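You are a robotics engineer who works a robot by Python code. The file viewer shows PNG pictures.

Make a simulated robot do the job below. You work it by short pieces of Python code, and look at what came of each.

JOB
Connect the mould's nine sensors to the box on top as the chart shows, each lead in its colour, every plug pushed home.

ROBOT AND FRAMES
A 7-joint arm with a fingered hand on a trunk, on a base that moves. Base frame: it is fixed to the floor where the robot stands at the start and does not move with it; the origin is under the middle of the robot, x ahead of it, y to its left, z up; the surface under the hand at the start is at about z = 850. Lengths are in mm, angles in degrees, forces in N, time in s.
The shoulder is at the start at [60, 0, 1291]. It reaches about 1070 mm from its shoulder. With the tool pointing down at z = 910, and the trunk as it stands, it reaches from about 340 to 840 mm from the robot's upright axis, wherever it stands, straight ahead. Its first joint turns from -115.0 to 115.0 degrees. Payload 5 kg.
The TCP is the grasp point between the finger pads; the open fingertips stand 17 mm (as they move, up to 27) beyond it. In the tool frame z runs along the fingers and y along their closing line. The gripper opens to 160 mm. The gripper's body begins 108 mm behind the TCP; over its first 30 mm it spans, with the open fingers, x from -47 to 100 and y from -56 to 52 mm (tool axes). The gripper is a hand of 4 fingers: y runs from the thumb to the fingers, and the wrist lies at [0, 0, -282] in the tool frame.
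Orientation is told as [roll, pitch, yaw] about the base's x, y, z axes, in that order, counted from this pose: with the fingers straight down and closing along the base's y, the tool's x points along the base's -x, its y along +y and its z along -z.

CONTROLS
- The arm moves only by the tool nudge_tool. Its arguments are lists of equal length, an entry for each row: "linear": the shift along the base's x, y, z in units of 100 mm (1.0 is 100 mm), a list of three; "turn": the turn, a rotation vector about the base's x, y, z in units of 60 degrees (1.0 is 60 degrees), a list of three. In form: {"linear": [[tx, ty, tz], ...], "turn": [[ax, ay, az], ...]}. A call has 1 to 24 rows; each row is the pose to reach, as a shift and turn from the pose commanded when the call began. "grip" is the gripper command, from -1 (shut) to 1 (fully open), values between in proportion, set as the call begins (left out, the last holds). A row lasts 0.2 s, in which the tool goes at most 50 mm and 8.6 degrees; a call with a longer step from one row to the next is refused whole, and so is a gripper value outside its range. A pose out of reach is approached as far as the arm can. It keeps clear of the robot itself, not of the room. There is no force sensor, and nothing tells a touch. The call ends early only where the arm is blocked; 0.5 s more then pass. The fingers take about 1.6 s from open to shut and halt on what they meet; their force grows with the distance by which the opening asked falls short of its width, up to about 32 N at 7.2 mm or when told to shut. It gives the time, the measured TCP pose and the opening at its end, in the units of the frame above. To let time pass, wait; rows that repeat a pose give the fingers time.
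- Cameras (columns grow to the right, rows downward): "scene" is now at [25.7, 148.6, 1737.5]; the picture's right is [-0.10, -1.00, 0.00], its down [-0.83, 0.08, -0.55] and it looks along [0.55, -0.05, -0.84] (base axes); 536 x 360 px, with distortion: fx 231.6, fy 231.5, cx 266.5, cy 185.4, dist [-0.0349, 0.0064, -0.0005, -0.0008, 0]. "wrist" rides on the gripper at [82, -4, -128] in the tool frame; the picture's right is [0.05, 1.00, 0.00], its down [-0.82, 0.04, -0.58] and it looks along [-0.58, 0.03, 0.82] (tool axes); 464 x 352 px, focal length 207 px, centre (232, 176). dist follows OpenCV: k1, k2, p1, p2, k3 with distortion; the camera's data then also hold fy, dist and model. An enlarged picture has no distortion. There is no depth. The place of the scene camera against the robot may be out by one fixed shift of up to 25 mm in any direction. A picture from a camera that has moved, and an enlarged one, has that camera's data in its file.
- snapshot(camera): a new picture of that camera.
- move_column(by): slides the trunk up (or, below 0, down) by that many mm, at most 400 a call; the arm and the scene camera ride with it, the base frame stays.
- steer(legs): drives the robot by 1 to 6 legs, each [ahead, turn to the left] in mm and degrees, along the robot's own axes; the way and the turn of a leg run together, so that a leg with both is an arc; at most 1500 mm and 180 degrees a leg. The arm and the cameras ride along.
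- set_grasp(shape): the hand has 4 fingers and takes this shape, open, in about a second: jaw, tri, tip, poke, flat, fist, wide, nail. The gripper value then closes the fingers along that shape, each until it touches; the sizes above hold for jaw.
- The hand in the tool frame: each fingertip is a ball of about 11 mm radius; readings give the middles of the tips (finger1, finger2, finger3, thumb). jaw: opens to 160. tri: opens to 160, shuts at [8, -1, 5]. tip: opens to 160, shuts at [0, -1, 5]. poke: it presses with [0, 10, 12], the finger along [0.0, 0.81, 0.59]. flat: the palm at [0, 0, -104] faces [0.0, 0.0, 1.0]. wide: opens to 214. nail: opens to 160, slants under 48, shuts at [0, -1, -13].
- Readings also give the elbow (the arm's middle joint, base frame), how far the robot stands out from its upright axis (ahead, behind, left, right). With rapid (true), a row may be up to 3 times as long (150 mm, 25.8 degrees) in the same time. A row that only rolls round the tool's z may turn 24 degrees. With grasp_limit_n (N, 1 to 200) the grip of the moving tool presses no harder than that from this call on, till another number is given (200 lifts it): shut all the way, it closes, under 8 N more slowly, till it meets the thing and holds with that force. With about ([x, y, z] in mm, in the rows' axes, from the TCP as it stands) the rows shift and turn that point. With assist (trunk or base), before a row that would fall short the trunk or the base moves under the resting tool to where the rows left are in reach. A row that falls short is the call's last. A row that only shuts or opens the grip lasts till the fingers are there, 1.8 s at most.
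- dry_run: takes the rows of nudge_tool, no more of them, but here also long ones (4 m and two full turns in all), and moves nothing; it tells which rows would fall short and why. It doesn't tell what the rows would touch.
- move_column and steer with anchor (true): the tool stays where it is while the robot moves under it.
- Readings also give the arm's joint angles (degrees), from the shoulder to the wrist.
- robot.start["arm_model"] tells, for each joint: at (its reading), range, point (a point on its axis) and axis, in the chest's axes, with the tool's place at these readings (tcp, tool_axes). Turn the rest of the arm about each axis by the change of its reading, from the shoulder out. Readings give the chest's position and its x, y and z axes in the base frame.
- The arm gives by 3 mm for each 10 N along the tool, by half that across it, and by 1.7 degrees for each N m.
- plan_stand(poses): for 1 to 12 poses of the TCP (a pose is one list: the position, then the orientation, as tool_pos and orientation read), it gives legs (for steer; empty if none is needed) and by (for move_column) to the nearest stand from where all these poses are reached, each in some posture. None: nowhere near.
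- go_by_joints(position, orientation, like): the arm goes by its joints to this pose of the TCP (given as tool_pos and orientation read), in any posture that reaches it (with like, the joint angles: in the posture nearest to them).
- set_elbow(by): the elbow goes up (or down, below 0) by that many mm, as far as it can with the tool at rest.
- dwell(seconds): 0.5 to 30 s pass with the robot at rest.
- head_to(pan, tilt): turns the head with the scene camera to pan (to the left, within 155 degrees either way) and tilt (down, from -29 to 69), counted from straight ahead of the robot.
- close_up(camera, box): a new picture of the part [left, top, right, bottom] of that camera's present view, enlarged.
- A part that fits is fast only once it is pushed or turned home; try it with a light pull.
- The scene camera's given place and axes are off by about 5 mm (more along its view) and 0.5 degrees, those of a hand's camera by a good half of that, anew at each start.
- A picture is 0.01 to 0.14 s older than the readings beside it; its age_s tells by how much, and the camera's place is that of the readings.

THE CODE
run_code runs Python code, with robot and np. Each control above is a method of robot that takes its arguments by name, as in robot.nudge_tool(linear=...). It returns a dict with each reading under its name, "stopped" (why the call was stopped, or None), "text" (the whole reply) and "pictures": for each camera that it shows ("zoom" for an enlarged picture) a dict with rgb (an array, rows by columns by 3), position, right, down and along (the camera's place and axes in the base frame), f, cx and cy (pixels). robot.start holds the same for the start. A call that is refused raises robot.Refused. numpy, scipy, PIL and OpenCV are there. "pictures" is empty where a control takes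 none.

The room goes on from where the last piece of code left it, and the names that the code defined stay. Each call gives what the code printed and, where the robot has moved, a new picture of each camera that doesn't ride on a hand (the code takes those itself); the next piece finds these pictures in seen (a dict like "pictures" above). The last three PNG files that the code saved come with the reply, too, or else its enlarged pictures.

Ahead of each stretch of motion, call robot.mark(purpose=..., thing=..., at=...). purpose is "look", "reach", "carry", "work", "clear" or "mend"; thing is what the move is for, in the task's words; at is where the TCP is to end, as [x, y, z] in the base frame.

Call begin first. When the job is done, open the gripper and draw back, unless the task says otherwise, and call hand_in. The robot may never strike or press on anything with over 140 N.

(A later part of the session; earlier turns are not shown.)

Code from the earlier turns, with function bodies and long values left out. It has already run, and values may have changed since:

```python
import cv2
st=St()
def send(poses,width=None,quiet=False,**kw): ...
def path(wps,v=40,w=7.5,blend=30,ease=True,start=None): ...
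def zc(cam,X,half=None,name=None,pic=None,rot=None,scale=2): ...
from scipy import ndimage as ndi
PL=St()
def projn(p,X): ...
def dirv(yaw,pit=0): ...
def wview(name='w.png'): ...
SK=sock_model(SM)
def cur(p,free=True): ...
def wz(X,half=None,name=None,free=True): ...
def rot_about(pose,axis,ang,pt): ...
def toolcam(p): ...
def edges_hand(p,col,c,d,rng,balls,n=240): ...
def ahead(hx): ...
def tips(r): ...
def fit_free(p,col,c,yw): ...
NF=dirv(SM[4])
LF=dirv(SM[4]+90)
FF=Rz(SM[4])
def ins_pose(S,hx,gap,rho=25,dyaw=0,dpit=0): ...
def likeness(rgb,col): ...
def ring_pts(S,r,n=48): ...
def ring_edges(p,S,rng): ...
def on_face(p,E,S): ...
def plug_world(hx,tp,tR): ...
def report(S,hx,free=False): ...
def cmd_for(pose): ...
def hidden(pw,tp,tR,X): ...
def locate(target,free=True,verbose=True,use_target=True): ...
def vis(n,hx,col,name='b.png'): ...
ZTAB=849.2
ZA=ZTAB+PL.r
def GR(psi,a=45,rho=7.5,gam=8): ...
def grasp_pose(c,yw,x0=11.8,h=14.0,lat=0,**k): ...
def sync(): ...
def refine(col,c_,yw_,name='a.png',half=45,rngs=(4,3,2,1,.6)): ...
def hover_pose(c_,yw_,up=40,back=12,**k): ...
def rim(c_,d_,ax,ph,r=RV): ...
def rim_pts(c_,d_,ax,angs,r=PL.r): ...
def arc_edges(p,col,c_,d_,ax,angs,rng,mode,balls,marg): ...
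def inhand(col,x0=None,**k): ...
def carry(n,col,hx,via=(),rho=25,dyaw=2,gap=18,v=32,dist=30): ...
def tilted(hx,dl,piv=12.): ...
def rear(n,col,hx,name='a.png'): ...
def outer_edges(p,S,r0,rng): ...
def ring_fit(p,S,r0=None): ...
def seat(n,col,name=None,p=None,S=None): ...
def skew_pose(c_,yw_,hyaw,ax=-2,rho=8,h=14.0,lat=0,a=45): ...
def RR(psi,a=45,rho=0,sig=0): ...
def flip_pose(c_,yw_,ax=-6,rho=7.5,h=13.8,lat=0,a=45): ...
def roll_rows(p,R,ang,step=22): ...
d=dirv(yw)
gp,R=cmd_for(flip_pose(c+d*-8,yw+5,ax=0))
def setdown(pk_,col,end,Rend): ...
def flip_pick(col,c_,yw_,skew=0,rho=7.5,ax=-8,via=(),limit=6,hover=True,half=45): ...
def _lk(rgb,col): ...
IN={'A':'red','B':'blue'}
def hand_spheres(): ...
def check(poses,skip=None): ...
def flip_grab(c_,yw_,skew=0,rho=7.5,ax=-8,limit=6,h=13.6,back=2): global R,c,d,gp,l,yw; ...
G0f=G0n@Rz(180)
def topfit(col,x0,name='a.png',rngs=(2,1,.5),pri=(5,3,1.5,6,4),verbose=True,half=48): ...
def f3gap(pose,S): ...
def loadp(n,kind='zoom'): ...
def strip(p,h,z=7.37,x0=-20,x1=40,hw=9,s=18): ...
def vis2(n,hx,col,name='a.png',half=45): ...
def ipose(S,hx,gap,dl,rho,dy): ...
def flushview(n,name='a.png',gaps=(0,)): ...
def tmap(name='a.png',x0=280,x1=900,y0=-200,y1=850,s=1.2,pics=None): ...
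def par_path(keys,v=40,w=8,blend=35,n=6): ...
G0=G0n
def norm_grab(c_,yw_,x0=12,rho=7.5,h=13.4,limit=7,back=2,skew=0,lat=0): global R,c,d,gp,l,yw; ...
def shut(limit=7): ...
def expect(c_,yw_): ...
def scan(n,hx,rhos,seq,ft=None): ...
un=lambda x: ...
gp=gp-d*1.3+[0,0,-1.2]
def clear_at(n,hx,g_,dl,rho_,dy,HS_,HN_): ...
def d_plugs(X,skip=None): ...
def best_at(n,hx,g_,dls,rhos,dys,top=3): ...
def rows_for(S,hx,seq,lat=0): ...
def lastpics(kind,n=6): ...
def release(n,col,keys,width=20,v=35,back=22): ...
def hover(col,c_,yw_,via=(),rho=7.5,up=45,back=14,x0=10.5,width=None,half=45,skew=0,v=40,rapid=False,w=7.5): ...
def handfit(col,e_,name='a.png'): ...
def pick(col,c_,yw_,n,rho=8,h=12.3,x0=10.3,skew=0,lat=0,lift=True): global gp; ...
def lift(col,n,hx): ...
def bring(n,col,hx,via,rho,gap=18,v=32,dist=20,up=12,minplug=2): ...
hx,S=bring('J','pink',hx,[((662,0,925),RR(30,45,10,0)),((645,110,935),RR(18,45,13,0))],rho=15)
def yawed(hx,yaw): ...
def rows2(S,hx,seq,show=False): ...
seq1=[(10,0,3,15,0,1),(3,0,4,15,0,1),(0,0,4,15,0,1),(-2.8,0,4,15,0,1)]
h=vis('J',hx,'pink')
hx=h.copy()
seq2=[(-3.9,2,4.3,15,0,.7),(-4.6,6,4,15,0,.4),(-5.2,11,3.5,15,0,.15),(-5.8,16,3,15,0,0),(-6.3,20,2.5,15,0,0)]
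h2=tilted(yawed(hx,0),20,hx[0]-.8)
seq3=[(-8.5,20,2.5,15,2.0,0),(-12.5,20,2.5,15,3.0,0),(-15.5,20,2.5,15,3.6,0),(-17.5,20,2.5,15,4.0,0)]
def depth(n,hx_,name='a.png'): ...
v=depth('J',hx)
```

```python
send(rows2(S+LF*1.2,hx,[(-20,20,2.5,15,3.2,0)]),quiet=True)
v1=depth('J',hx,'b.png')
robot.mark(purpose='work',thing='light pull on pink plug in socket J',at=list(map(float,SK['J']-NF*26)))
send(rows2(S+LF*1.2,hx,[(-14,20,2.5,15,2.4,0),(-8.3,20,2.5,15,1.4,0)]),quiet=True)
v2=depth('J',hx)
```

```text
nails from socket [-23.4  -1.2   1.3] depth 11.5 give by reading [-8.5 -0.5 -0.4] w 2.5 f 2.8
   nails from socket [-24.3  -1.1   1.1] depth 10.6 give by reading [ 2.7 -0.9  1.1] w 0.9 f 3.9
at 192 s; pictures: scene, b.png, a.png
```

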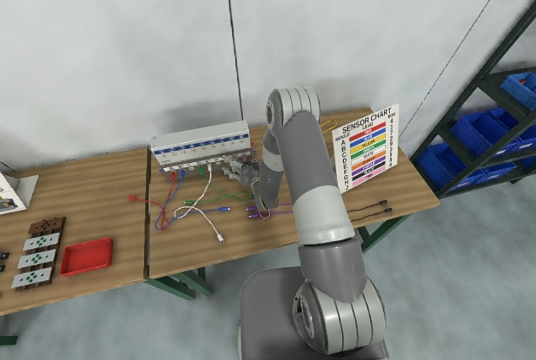

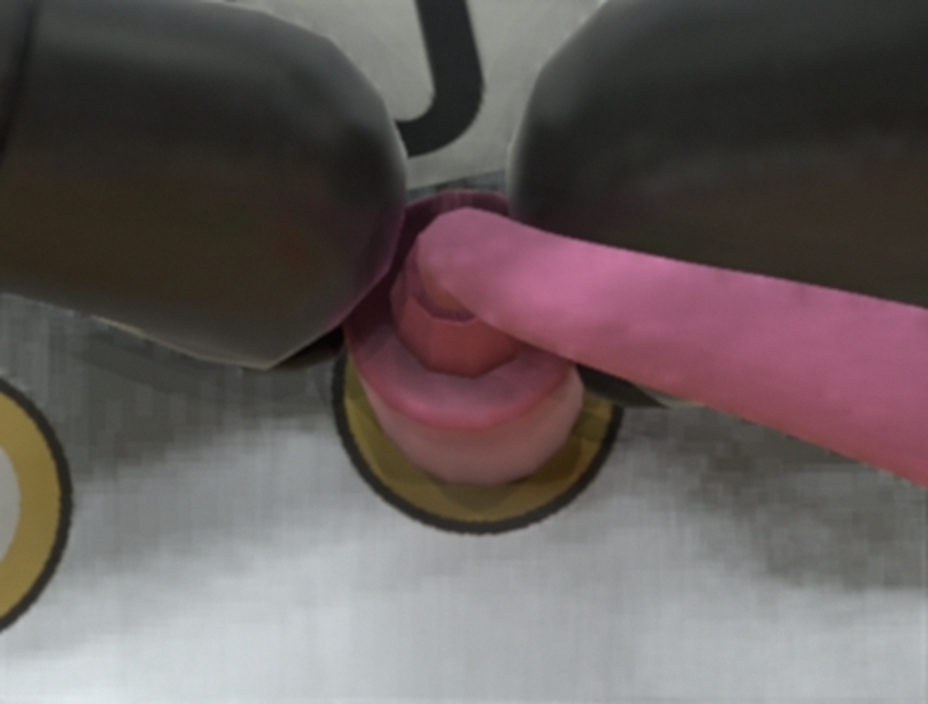

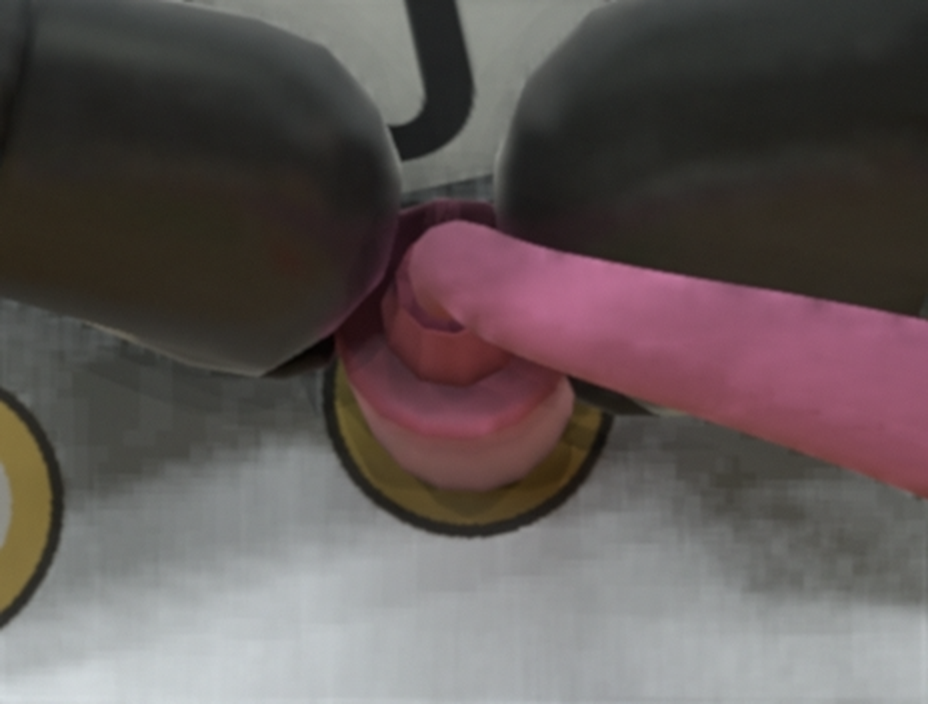

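```python
IN['J']='pink'; wview('b.png')
release('J','pink',[((620,165,975),RR(30,50,10,0)),((530,110,960),RR(80,45,7.5,0))],width=22)
pw=cur(wview()); tmap(x0=330,x1=900,y0=-300,y1=400,s=1.6)
```

```text
clearance {'table': (15.8, 'cam', 0), 'mould': (25.3, 'f3', 0), 'chart': (120.9, 'arm', 13), 'plugs': (7.8, 'th', 0)} rows 14 | every row is in reach
t 197.1 pos [530.0, 110.2, 960.8] ori [10.3, -44.5, 72.9] w 22.2 stopped None
  cmd [530. 110. 960.] [ 10.5 -44.5  72.6] tips [[29.9, 125.1, -14.6], [0.5, 21.9, -12.3], [-30.2, 122.4, -12.0], [-0.7, -24.8, -13.7]] q [0.9, 48.6, -11.5, 114.7, -88.6, -67.3, -41.9] elb [373.8, -14.2, 1514.1] chest [0.4, -0.3, 1291.6]
at 197 s; pictures: scene, b.png, w.png, a.png
```

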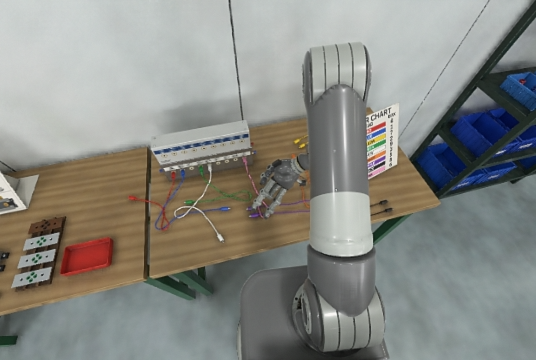

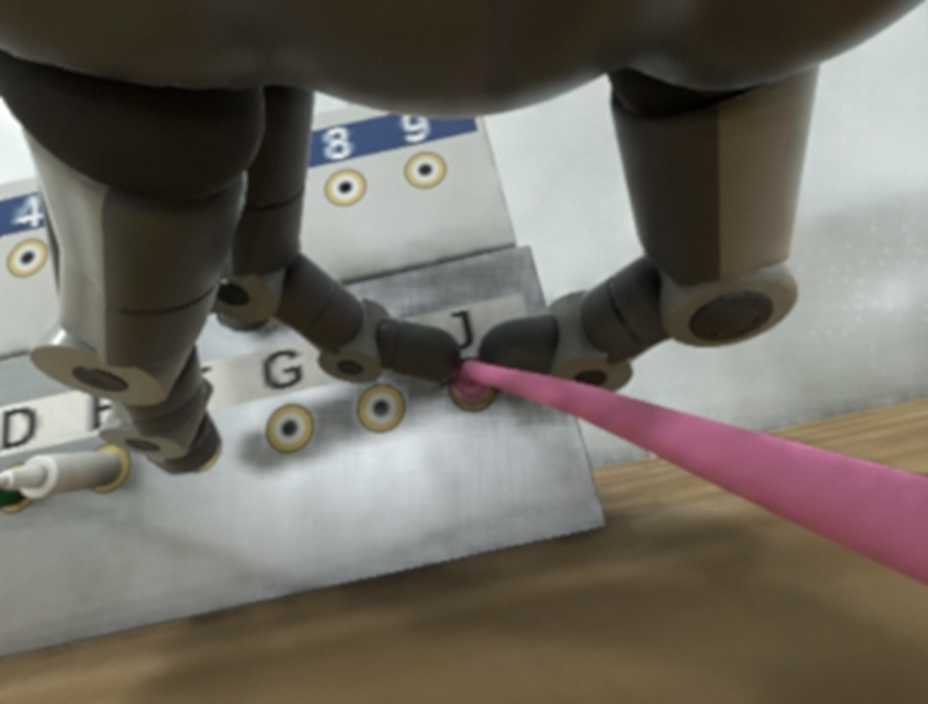

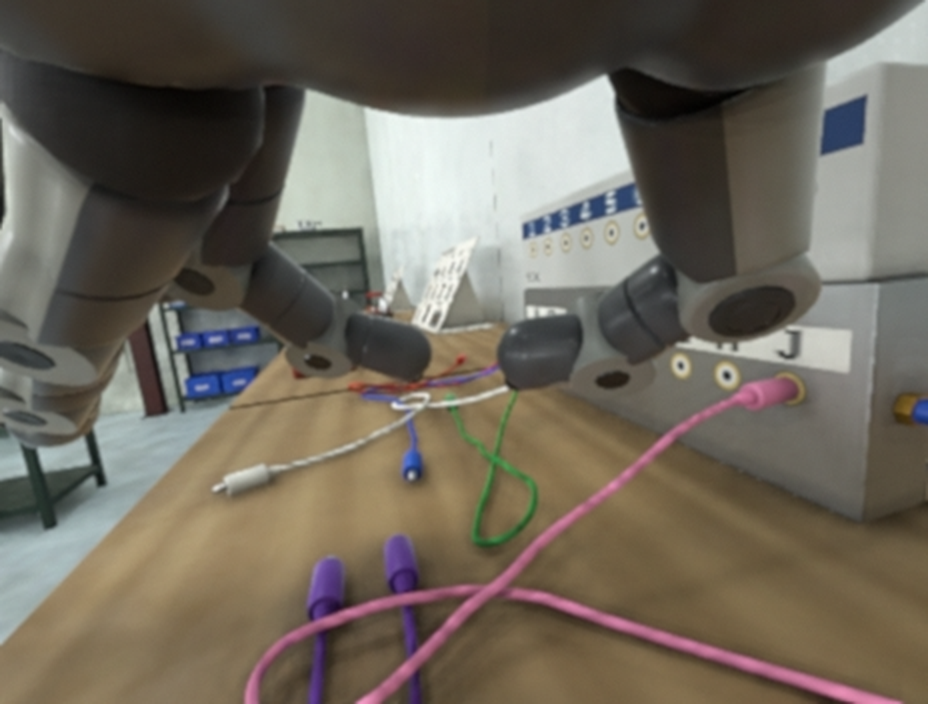

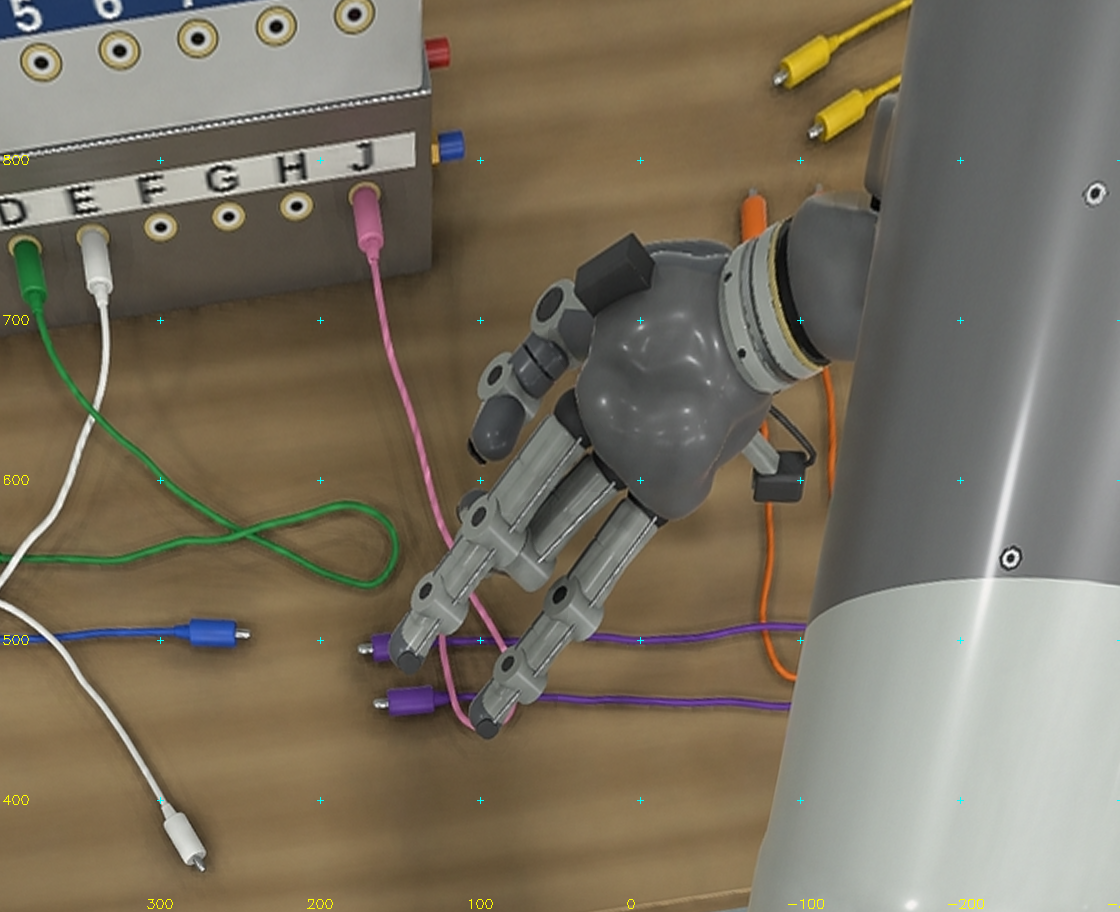

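```python
x=seat('J','pink',name='b.png')
cq,yq=refine('purple',np.array([497,152,ZA]),92,name='a.png',half=60)
cq2,yq2=refine('purple',np.array([461,143,ZA]),92,name=None,half=50)
```

```text
seat J pink gap 0.62 yaw 0.5 pitch 0.6 res 0.23 105 ring ([0.01, -0.04, 9.96], 47)
purple at [494.9 155.4 856.6] 96.8 moved [3.4 2.  0. ] res 0.23 103 | free [-1.2 -0.1  0.8] 96.9 0.24
purple at [460.5 145.6 856.6] 96.0 moved [2.6 0.4 0. ] res 0.54 95 | free [-2.1 -0.5  1.4] 96.0 0.35
at 197 s; pictures: b.png, a.png
```

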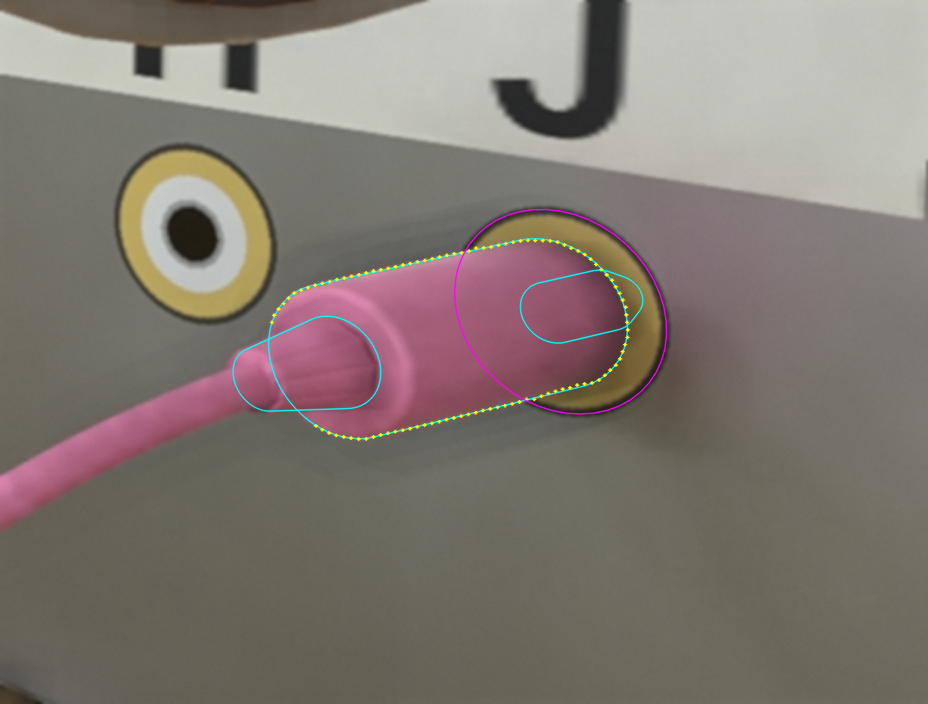

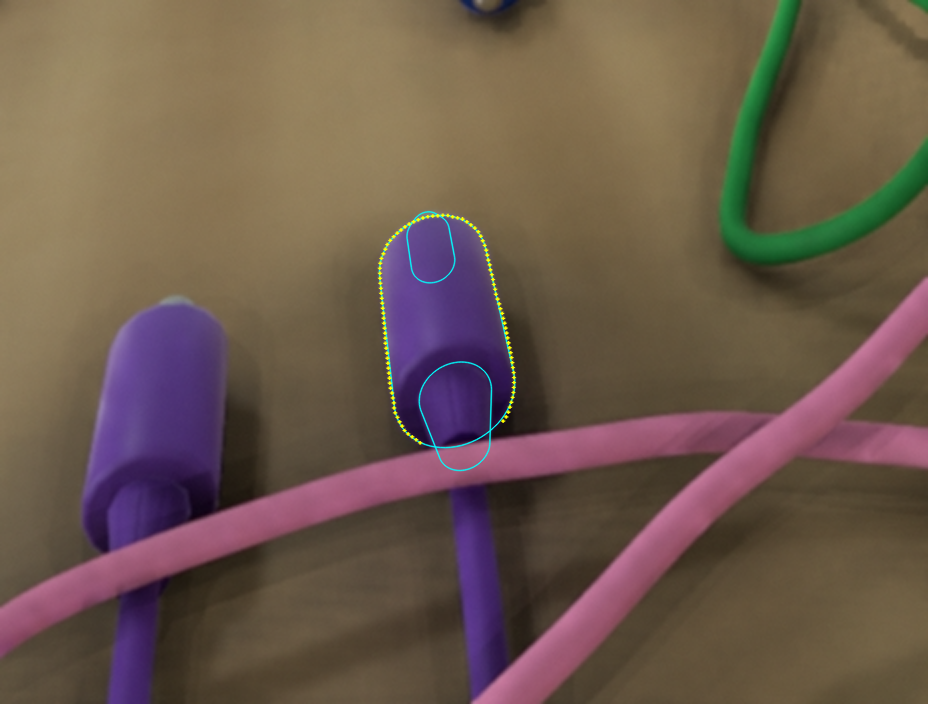

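```python
pA=wz(np.r_[cq[:2],ZA],half=60)
cq,yq=hover('purple',cq,yq,half=70,back=6,up=42)
pB=wz(np.r_[cq[:2],ZA],half=70)
```

```text
clearance {'table': (3.6, 'th', 4), 'mould': (135.7, 'th', 0), 'chart': (108.8, 'wrist', 4), 'plugs': (111.3, 'th', 4)} rows 5 | every row is in reach
purple at [494.  154.  856.6] 96.1 moved [-1.2  1.   0. ] res 0.34 90 | free [ 4.3  0.1 -1.6] 96.3 0.31
at 198 s; pictures: scene, w.png, a.png
```

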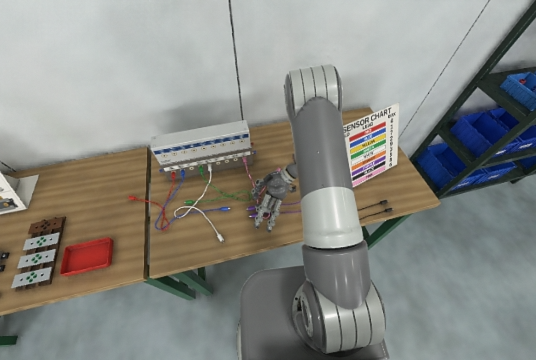

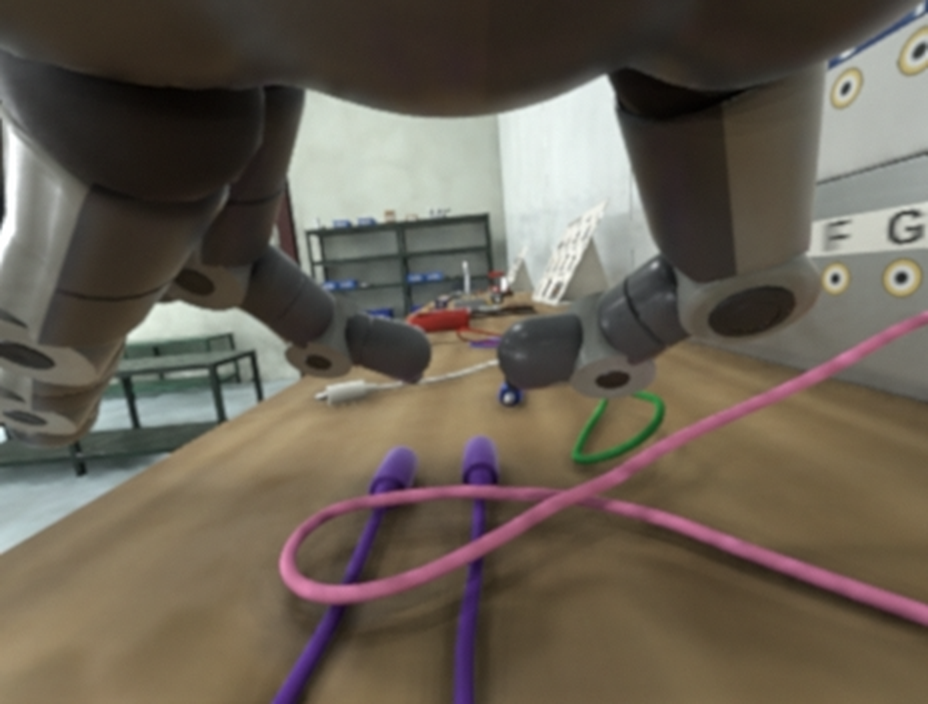

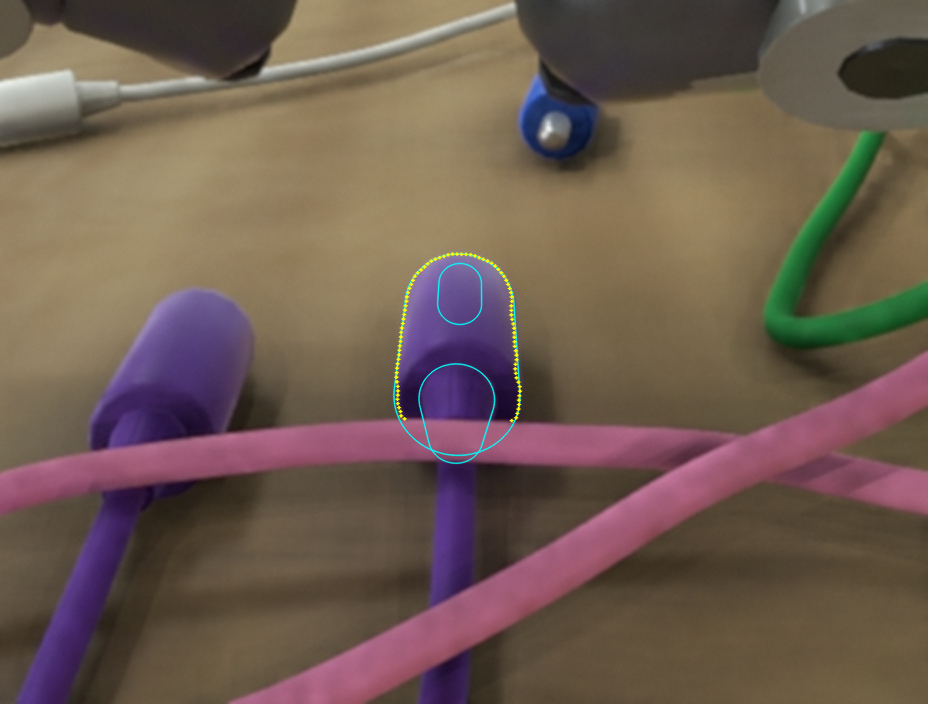

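```python
def carve(pics,col,c_,yw_,lats,ax=(-90,10),zz=(0,45)):
    L=[likeness(p['rgb'],col) for p in pics]
    for la in lats:
        A,Z=np.meshgrid(np.arange(*ax,.5),np.arange(*zz,.5)); X=np.r_[c_[:2],ZTAB]+A[...,None]*dirv(yw_)+la*dirv(yw_+90)+Z[...,None]*[0,0,1.]
        m=np.ones(A.shape)
        for p,l_ in zip(pics,L): m*=ndi.map_coordinates(l_,(projn(p,X.reshape(-1,3))-.5).T[::-1],order=1).reshape(A.shape)
        lab,k=ndi.label(m>.5); print(la,[(round(A[lab==i].mean(),1),round(Z[lab==i].mean(),1)) for i in range(1,k+1)])
carve([pA,pB],'pink',cq,yq,(35,20,0,-20,-30,-45))
```

```text
35 [(np.float64(-28.9), np.float64(9.4)), (np.float64(-45.5), np.float64(20.0))]
20 [(np.float64(-27.2), np.float64(9.6)), (np.float64(-43.8), np.float64(20.5)), (np.float64(-44.5), np.float64(21.0))]
0 [(np.float64(-25.5), np.float64(8.5)), (np.float64(-42.0), np.float64(19.5)), (np.float64(-89.5), np.float64(42.0)), (np.float64(-90.0), np.float64(42.5))]
-20 [(np.float64(-32.0), np.float64(0.0)), (np.float64(-27.9), np.float64(7.8)), (np.float64(-52.3), np.float64(17.2)), (np.float64(-44.0), np.float64(18.5)), (np.float64(-70.0), np.float64(32.0))]
-30 [(np.float64(-37.1), np.float64(11.3)), (np.float64(-28.0), np.float64(2.5)), (np.float64(-28.5), np.float64(3.0)), (np.float64(-60.0), np.float64(27.5))]
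-45 [(np.float64(-30.8), np.float64(3.7)), (np.float64(-25.2), np.float64(6.8)), (np.float64(-34.7), np.float64(14.8)), (np.float64(-40.5), np.float64(22.0))]
at 198 s; pictures: none, as the robot has not moved
```

```python
def pick(col,c_,yw_,rho=8,h=12.3,x0=10.3,skew=0,lat=0,back=2,fit=True):
    global gp
    norm_grab(c_,yw_,x0=x0,rho=rho,h=h,skew=skew,lat=lat,back=back)
    e_=expect(c_,yw_); x=handfit(col,e_) if fit else e_
    if x[2]<-2.2 or abs(x[1]+3.5)>5 or abs(x[0]-e_[0])>5: print('NOT CLOSED'); return x
    gp=gp+d*np.clip(.5*(x[0]+e_[0])-10.3,-2.5,2.5)+[0,0,np.clip(x[2]+.2,-1.5,0)]
    shut(7); return inhand(col,[10.8,-3,-1,-skew*.3,0.],name='c.png')
hx=pick('purple',cq,yq,rho=9.5,back=-7,fit=False)
```

```text
clearance {'table': (1.6, 'th', 4), 'mould': (144.7, 'th', 0), 'chart': (106.1, 'wrist', 4), 'plugs': (110.7, 'th', 1)} rows 5 | every row is in reach
off [-0.8 -0.2  2.5] rot [0.23, -0.15, -0.06]
tips [[-42.2, 129.0, 21.1], [-19.7, 23.9, 22.8], [2.1, 119.3, 60.7], [-20.4, -22.4, 16.2]]
off [-0.7 -0.8  4.7] rot [0.27, -0.05, -0.13]
tips [[-40.1, 126.3, 21.2], [-18.1, 15.0, 20.7], [3.7, 118.1, 59.8], [-18.5, -16.1, 16.5]]
w 7.7
in hand [13.01, -2.22, -1.28, 1.42, 0.32] sd [0.4, 0.04, 0.08, 0.18, 0.12] res 0.14 29 22 36
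at 201 s; pictures: scene, a.png, b.png, c.png
```

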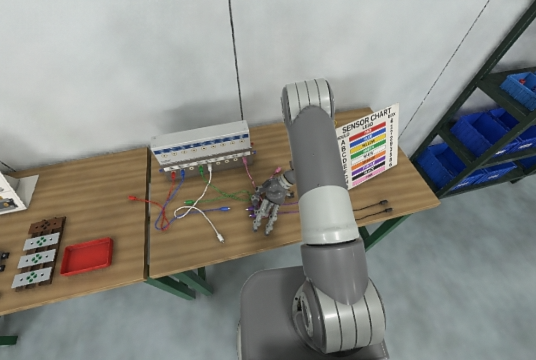

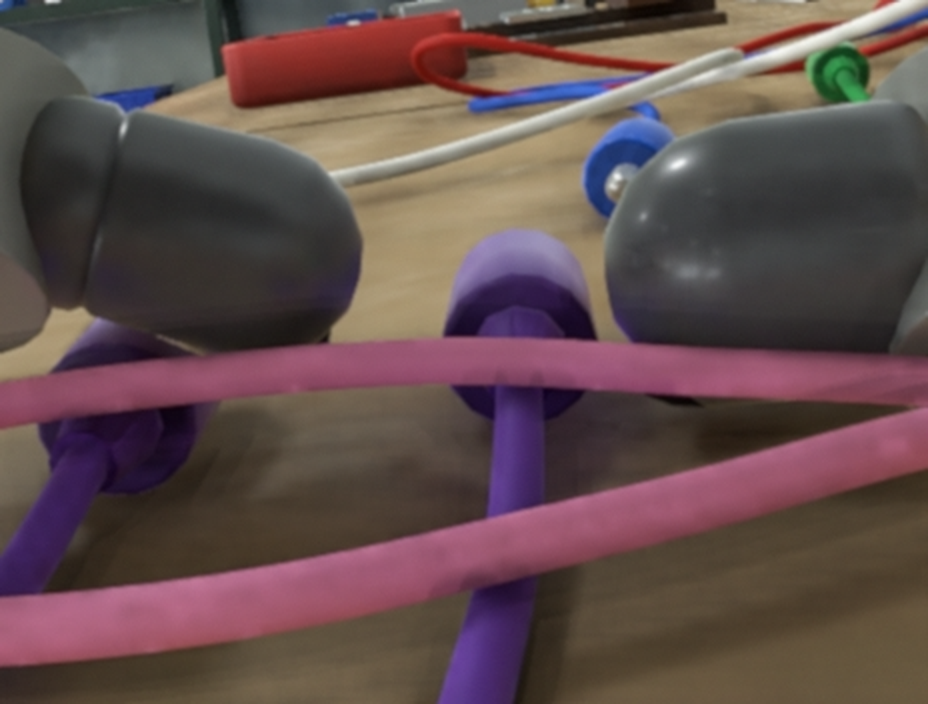

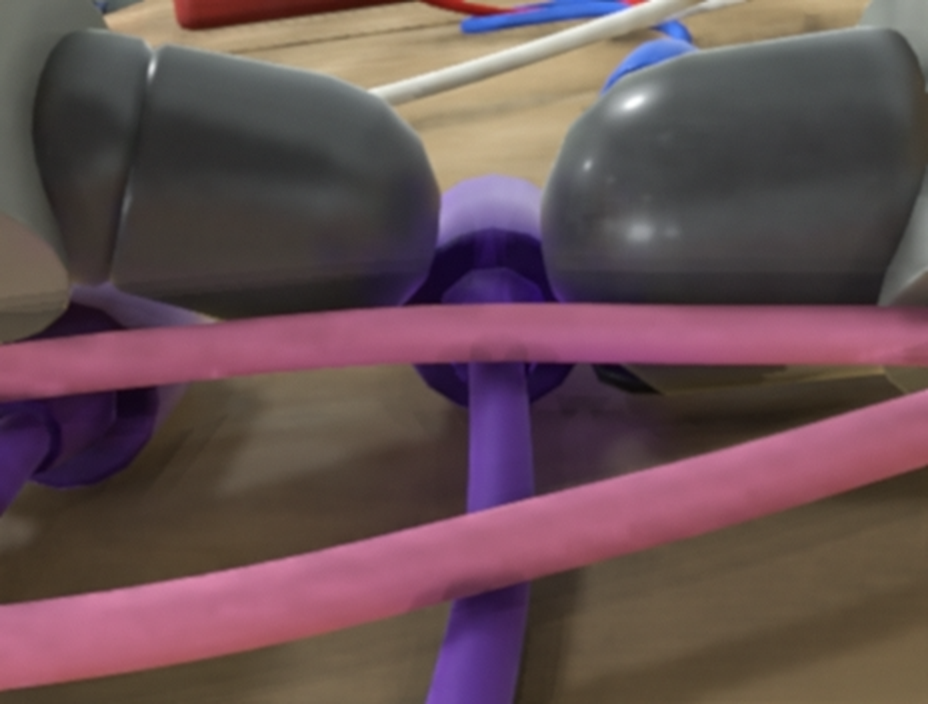

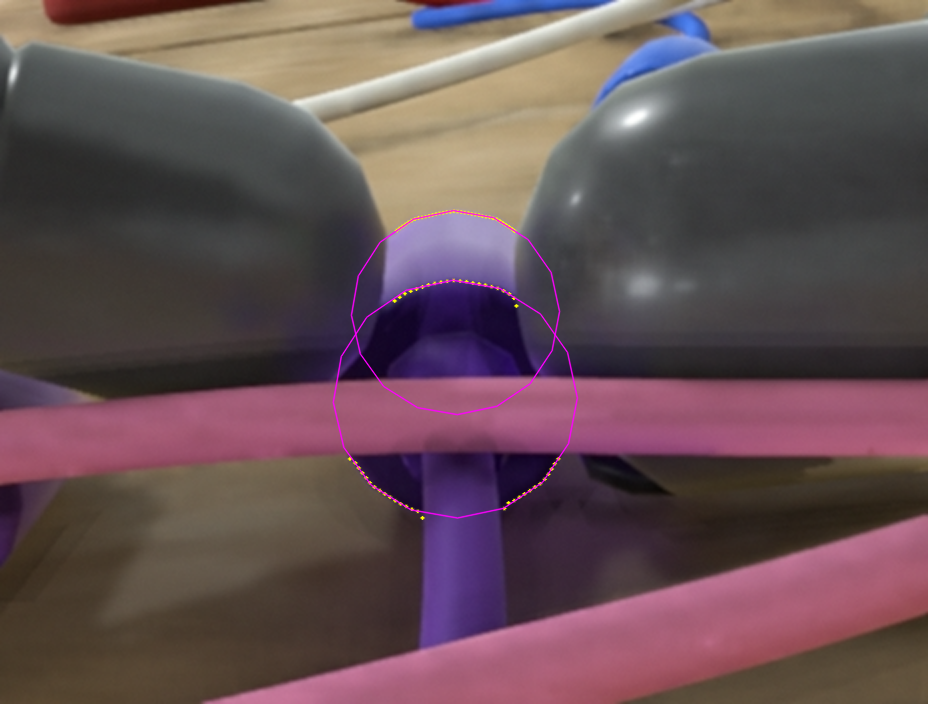

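```python
robot.mark(purpose='carry',thing='purple plug to socket G',at=list(map(float,SK['G']-NF*35)))
e1=dirv(75)
send([(gp+[0,0,8],R),(gp+[0,0,12]+d*4,R),(gp+[0,0,14]+e1*14,R),(gp+[0,0,16]+e1*26,R),(gp+[0,0,18]+e1*36,R)],width=0,grasp_limit_n=200,quiet=True); print('w',st.last['width'],st.last['fingertips'])
hx=inhand('purple',hx); wview()
```

```text
w 3.5 [[29.8, 97.1, 4.1], [-0.1, 12.0, -11.5], [-30.1, 102.1, 1.7], [-0.3, -17.6, -12.1]]
in hand [14.78, -2.25, -2.25, 2.47, 0.2] sd [0.73, 0.06, 0.13, 0.25, 0.14] res 0.07 10 15 27
at 202 s; pictures: scene, a.png, w.png
```

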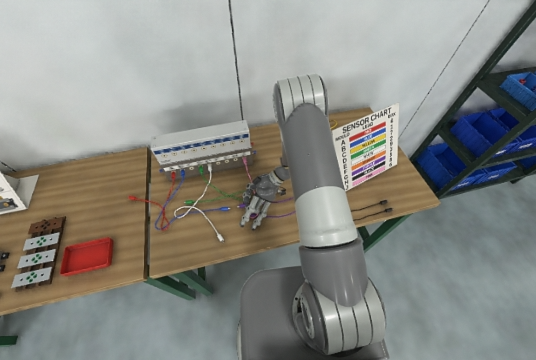

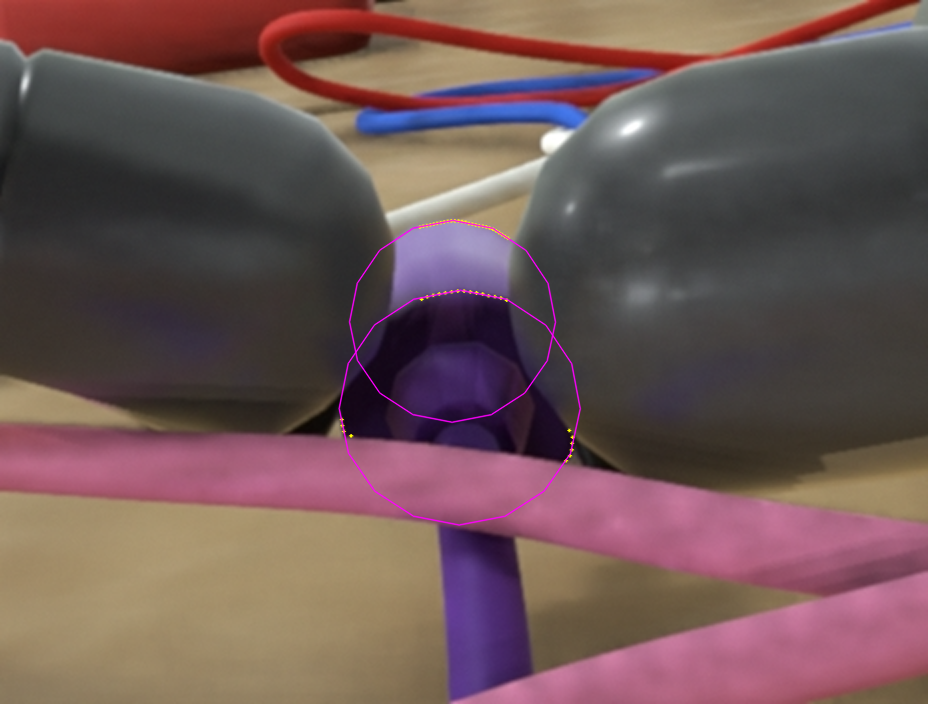

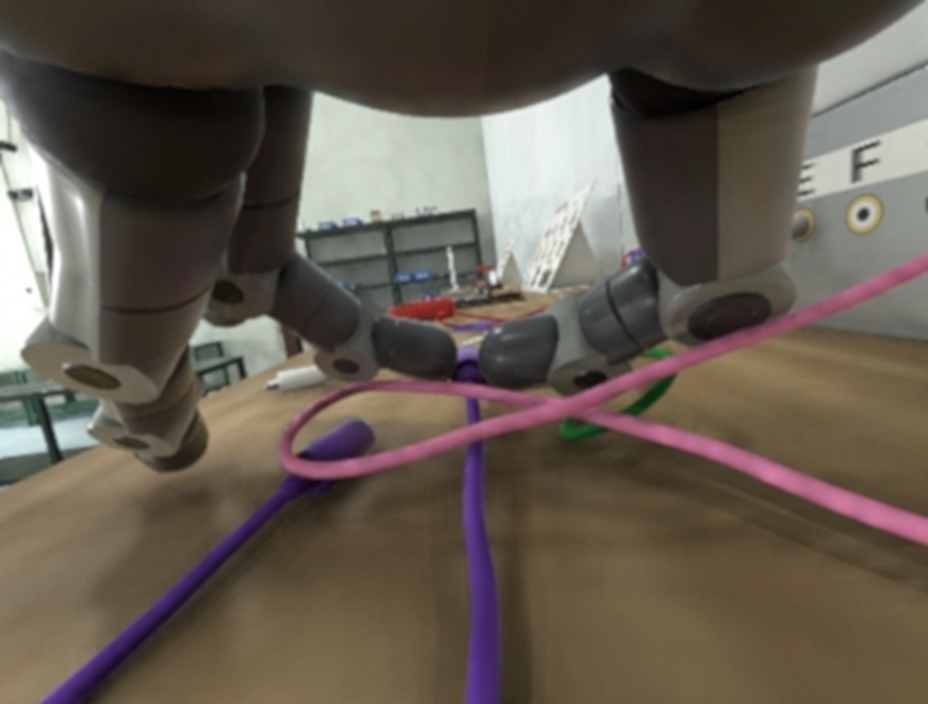

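```python
import time
pa_=st.hp; time.sleep(2.0)
h=inhand('purple',hx,name='a.png'); pb_=st.hp
a_=cv2.cvtColor(pa_['rgb'],cv2.COLOR_RGB2GRAY).astype(np.float32); b_=cv2.cvtColor(pb_['rgb'],cv2.COLOR_RGB2GRAY).astype(np.float32)
for im in(a_,b_):
    v=im[::-1,::-1][90:170,222:236].mean(1); g=ndi.gaussian_filter1d(v,1,order=1); i=np.argmin(g[40:])+40; print(90+i+(g[i-1]-g[i+1])/(2*(g[i-1]-2*g[i]+g[i+1])))
```

```text
in hand [14.9, -2.23, -2.28, 2.44, 0.24] sd [0.75, 0.06, 0.14, 0.28, 0.14] res 0.06 9 15 25
144.94982736185193
145.01362062431872
at 202 s; pictures: a.png
```

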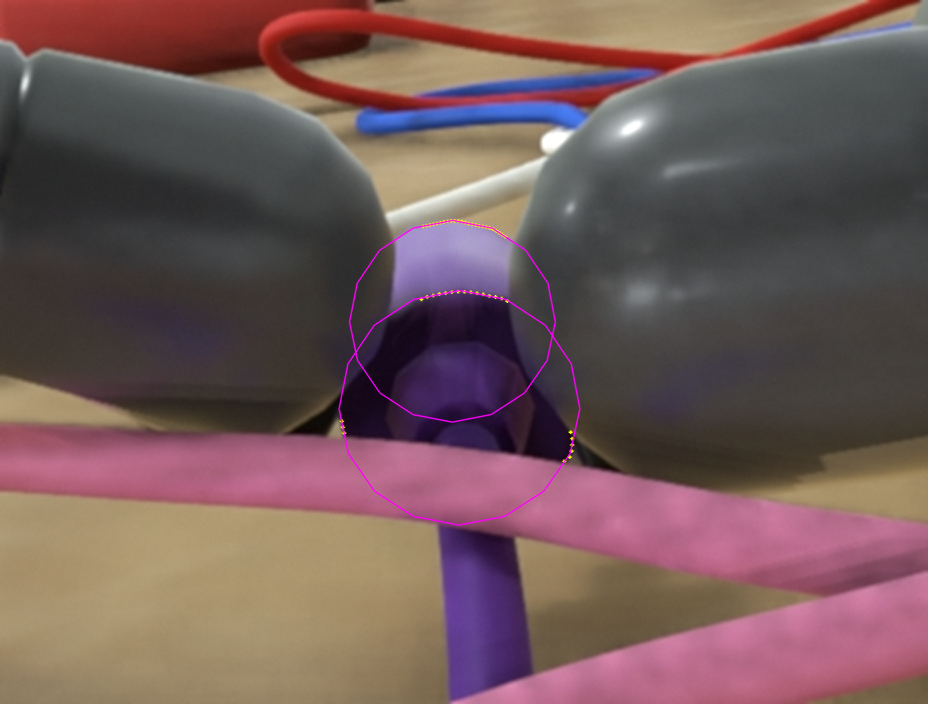

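```python
pa=path([((492,235,915),RR(88,47,9,0)),((495,285,965),RR(70,52,9,0))],v=30,w=7); b=check(pa); assert b['ok']
send(pa,quiet=True); print(st.last['width']); wview(); tmap(x0=330,x1=800,y0=-250,y1=450,s=1.6)
```

```text
clearance {'table': (9.9, 'f1', 0), 'mould': (136.0, 'th', 0), 'chart': (138.0, 'wrist', 0), 'plugs': (99.5, 'th', 0)} rows 7 | every row is in reach
3.4
at 204 s; pictures: scene, w.png, a.png
```

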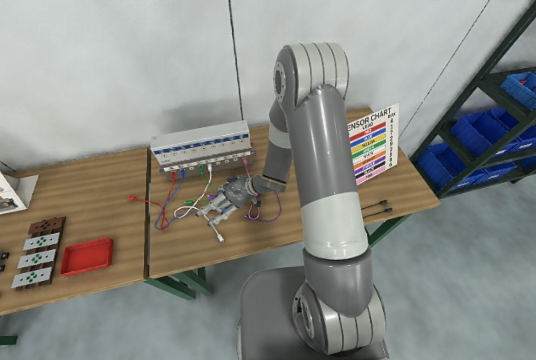

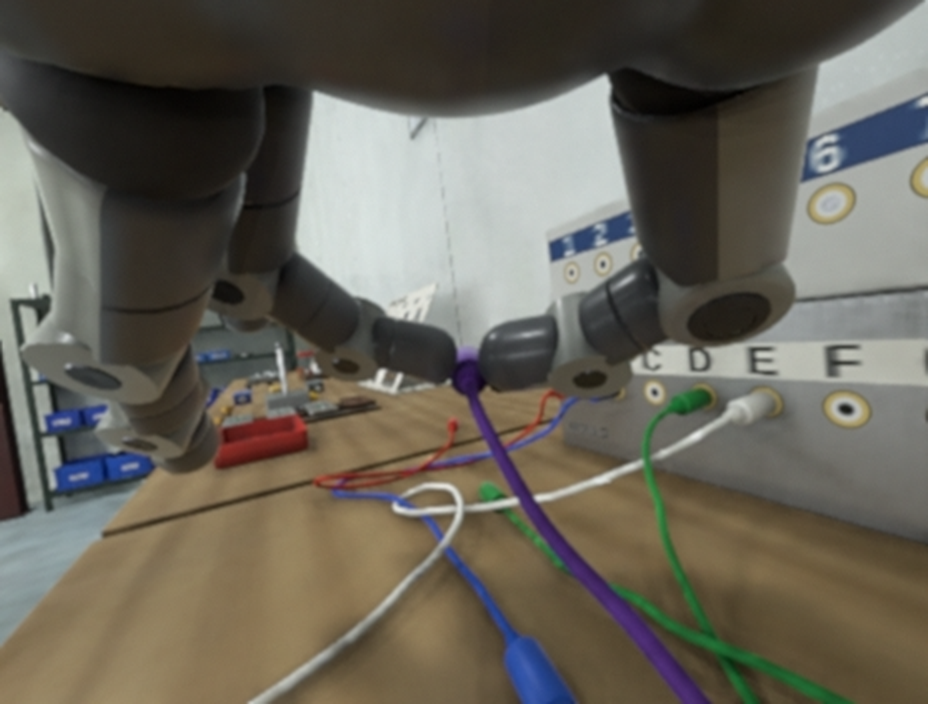

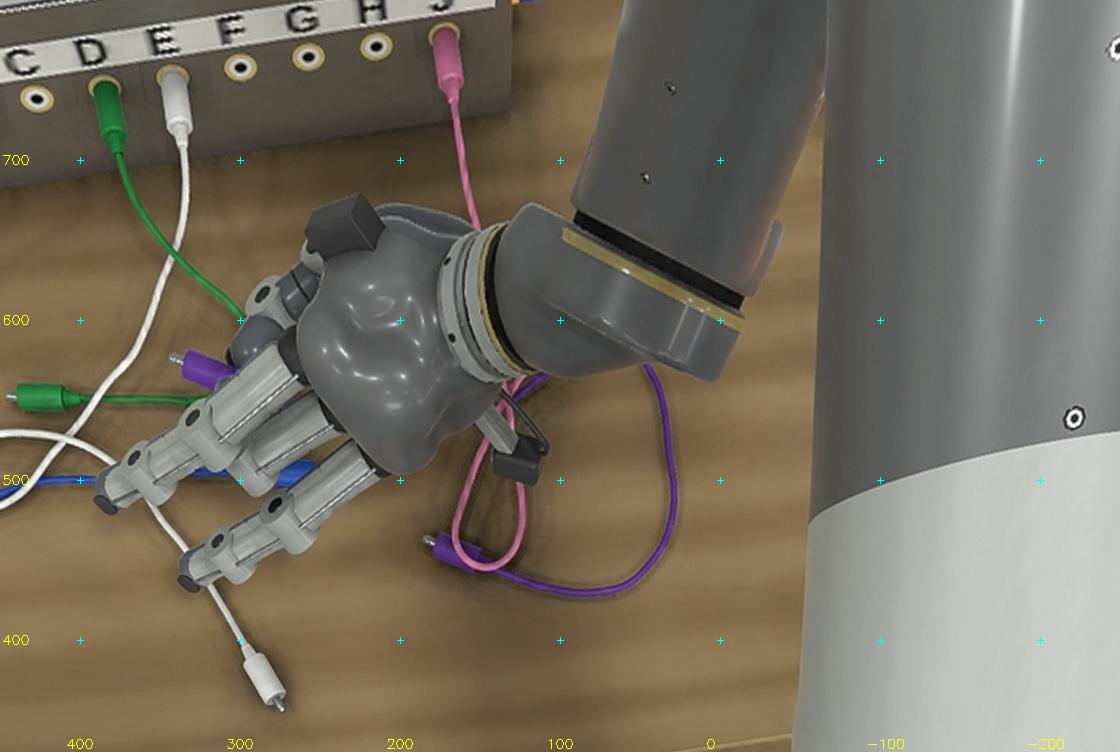

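```python
hx=inhand('purple',hx,name=None)
scan('G',hx,(5,10,15),[(0,0,5),(-4,2,5),(-5.2,12,3.3),(-10,20,2.5)])
hx,S=bring('G','purple',hx,[((570,260,960),RR(35,47,10,0))],rho=10,dist=30,up=18)
```

```text
in hand [13.81, -2.19, -1.95, 2.72, 0.67] sd [0.38, 0.04, 0.08, 0.2, 0.12] res 0.14 42 19 31
5 ['12.8f3/4.7', '13.6f3/1.5', '12.1f1/1.5', '9.4f1/-0.8']
10 ['15.1f1/4.7', '11.5f1/1.5', '8.5f1/1.5', '5.8f1/-0.8']
15 ['14.6f1/4.7', '10.8f1/1.5', '7.1f1/1.5', '4.3f1/-0.8']
clearance {'table': (49.4, 'f1', 10), 'mould': (17.6, 'f3', 10), 'chart': (275.8, 'arm', 0), 'plugs': (19.7, 'f3', 10)} rows 11 | every row is in reach
w 0.5 [[30.6, 94.6, 5.2], [-0.2, 11.5, -11.7], [-30.2, 94.1, 4.3], [-0.8, -16.9, -10.7]] [-23.4, 52.6, 0.1, 115.9, 16.8, -38.5, -67.9]
in hand [12.83, -2.03, -2.07, 7.34, -0.02] sd [0.5, 0.07, 0.11, 0.33, 0.17] res 0.1 37 11 20
socket G shift [0.66, -0.83, 0.66, 0.02, 0.12, 0.14] sd [0.25, 0.06, 0.05] {'G': (13, [-0.9, 0.7]), 'A': (11, [-1.1, 0.7]), 'E': (8, [-0.1, 0.9]), 'F': (10, [-1.1, 0.7]), '6': (48, [-1.1, 0.4]), '7': (22, [-0.9, 0.4]), '8': (18, [-0.7, 0.3]), '9': (13, [-0.5, 0.2])}
tip-socket (in,left,up) [-19.5   2.1   1. ] yaw 6.6 pitch 0.1 give [-0.9  0.   0.7] [0.01, 0.04, -0.04] w 0.5
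at 207 s; pictures: scene, a.png, w.png
```

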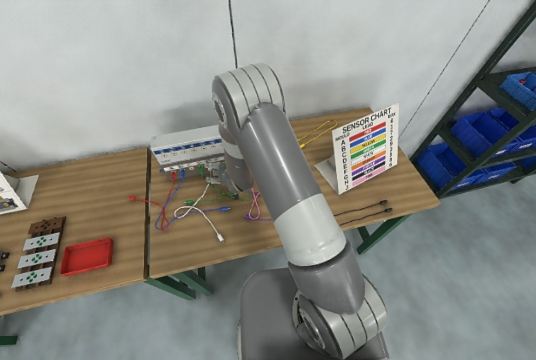

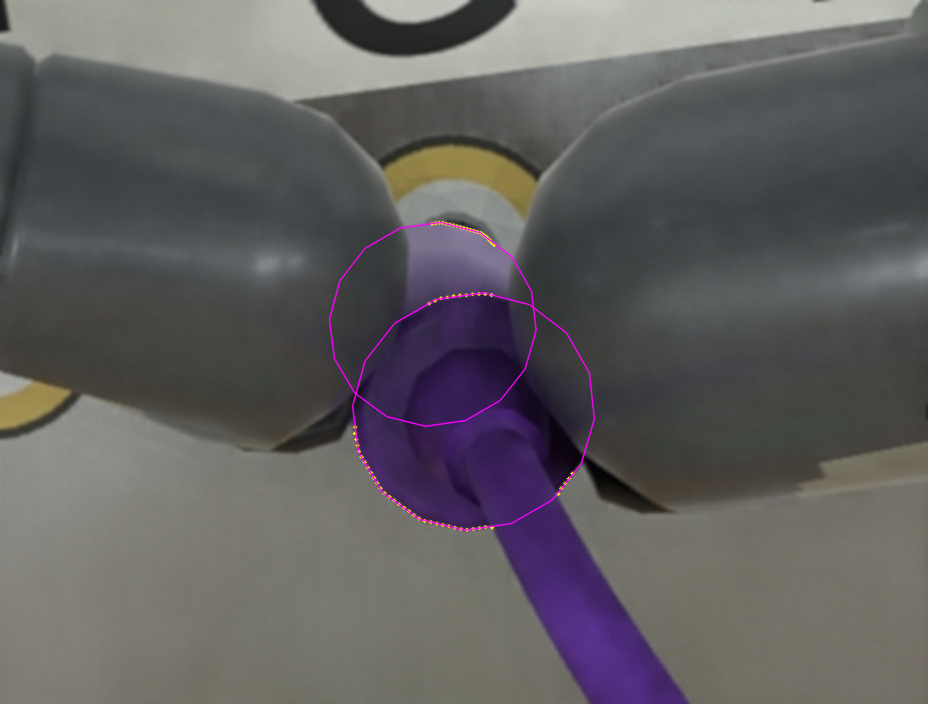

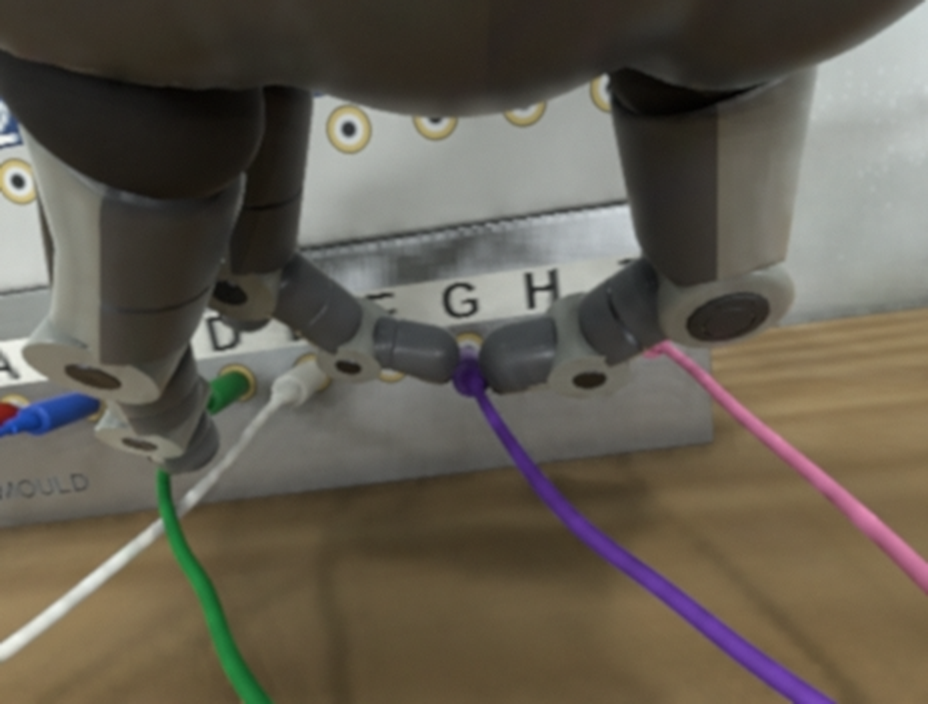

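```python
def rows2(S,hx,seq,show=False):
    """seq rows: gap, hinge, hand's yaw, roll, dz, share of the plug's yaw in the hand that is left, shift toward the spare fingers"""
    sg=-1 if G0 is G0f else 1; out=[]; gaps=[]
    for g_,dl,hy,rho_,dz,k,*la in seq:
        h=yawed(hx,hx[3]*k); q=ipose(S+[0,0,dz]+LF*sg*(la[0] if la else 0),h,g_,dl,sg*rho_,sg*hy+h[3]); out.append(cmd_for(q)); gaps.append(float(f3gap(q,S)[0]))
    if show: print('spare finger',gaps)
    return out
def seqs(rho,dl=20,hy0=4,hy1=2.5,rho1=None):
    r1=rho if rho1 is None else rho1; f=lambda s:rho+(r1-rho)*s
    s1=[(10,0,hy0-1,rho,0,1),(3,0,hy0,rho,0,1),(0,0,hy0,rho,0,1),(-2.8,0,hy0,rho,0,1)]
    s2=[(-3.9,dl*.1,hy0+.3,f(.12),.1,.7,.1),(-4.6,dl*.3,hy0,f(.32),.4,.4,.3),(-5.2,dl*.55,hy0*.65+hy1*.35,f(.56),.7,.15,.5),(-5.8,dl*.8,hy0*.3+hy1*.7,f(.8),1.,0,.7),(-6.4,dl,hy1,r1,1.3,0,.9)]
    s3=[(-9,dl,hy1,r1,2.,0,1.),(-12.5,dl,hy1,r1,2.7,0,1.1),(-16,dl,hy1,r1,3.2,0,1.1),(-19,dl,hy1,r1,3.3,0,1.1)]
    s4=[(-14,dl,hy1,r1,2.4,0,1.1),(-8.3,dl,hy1,r1,1.3,0,1.1)]
    return s1,s2,s3,s4
def enter(n,col,hx,S,sq):
    rows2(S,hx,sq[0]+sq[1]+[(-10,)+sq[2][0][1:]],True); b=check(rows2(S,hx,sq[0]+sq[1]+[(-10,)+sq[2][0][1:]]))
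    assert b['ok'] and b['mould'][0]>0 and b['plugs'][0]>-1.5 and b['table'][0]>3
    robot.mark(purpose='work',thing=f'push {col} plug into socket {n}',at=list(map(float,SK[n]-NF*25)))
    send(rows2(S,hx,sq[0]),quiet=True)
    return vis2(n,hx,col) if G0 is G0f else vis(n,hx,col)
sq=seqs(10,dl=20,hy0=4,hy1=2.5)
h=enter('G','purple',hx,S,sq)
```

```text
spare finger [16.0, 10.6, 7.6, 4.8, 5.1, 5.6, 6.3, 7.1, 7.6, 4.0]
clearance {'table': (20.9, 'cam', 8), 'mould': (2.7, 'f3', 9), 'chart': (314.6, 'th', 1), 'plugs': (7.5, 'f1', 9)} rows 10 | every row is in reach
in hand [13.32, -2.22, -2.5, 5.56, -0.17] sd [0.45, 0.08, 0.1, 0.37, 0.14] res 0.11 37 15 22
   tip-socket [ 2.8 -0.1 -0.2] yaw 9.6 pitch 1.6 give by sight [-2.1  0.9  0.3] by reading [-1.9  0.5  1.4] w 0.3
at 208 s; pictures: scene, b.png
```

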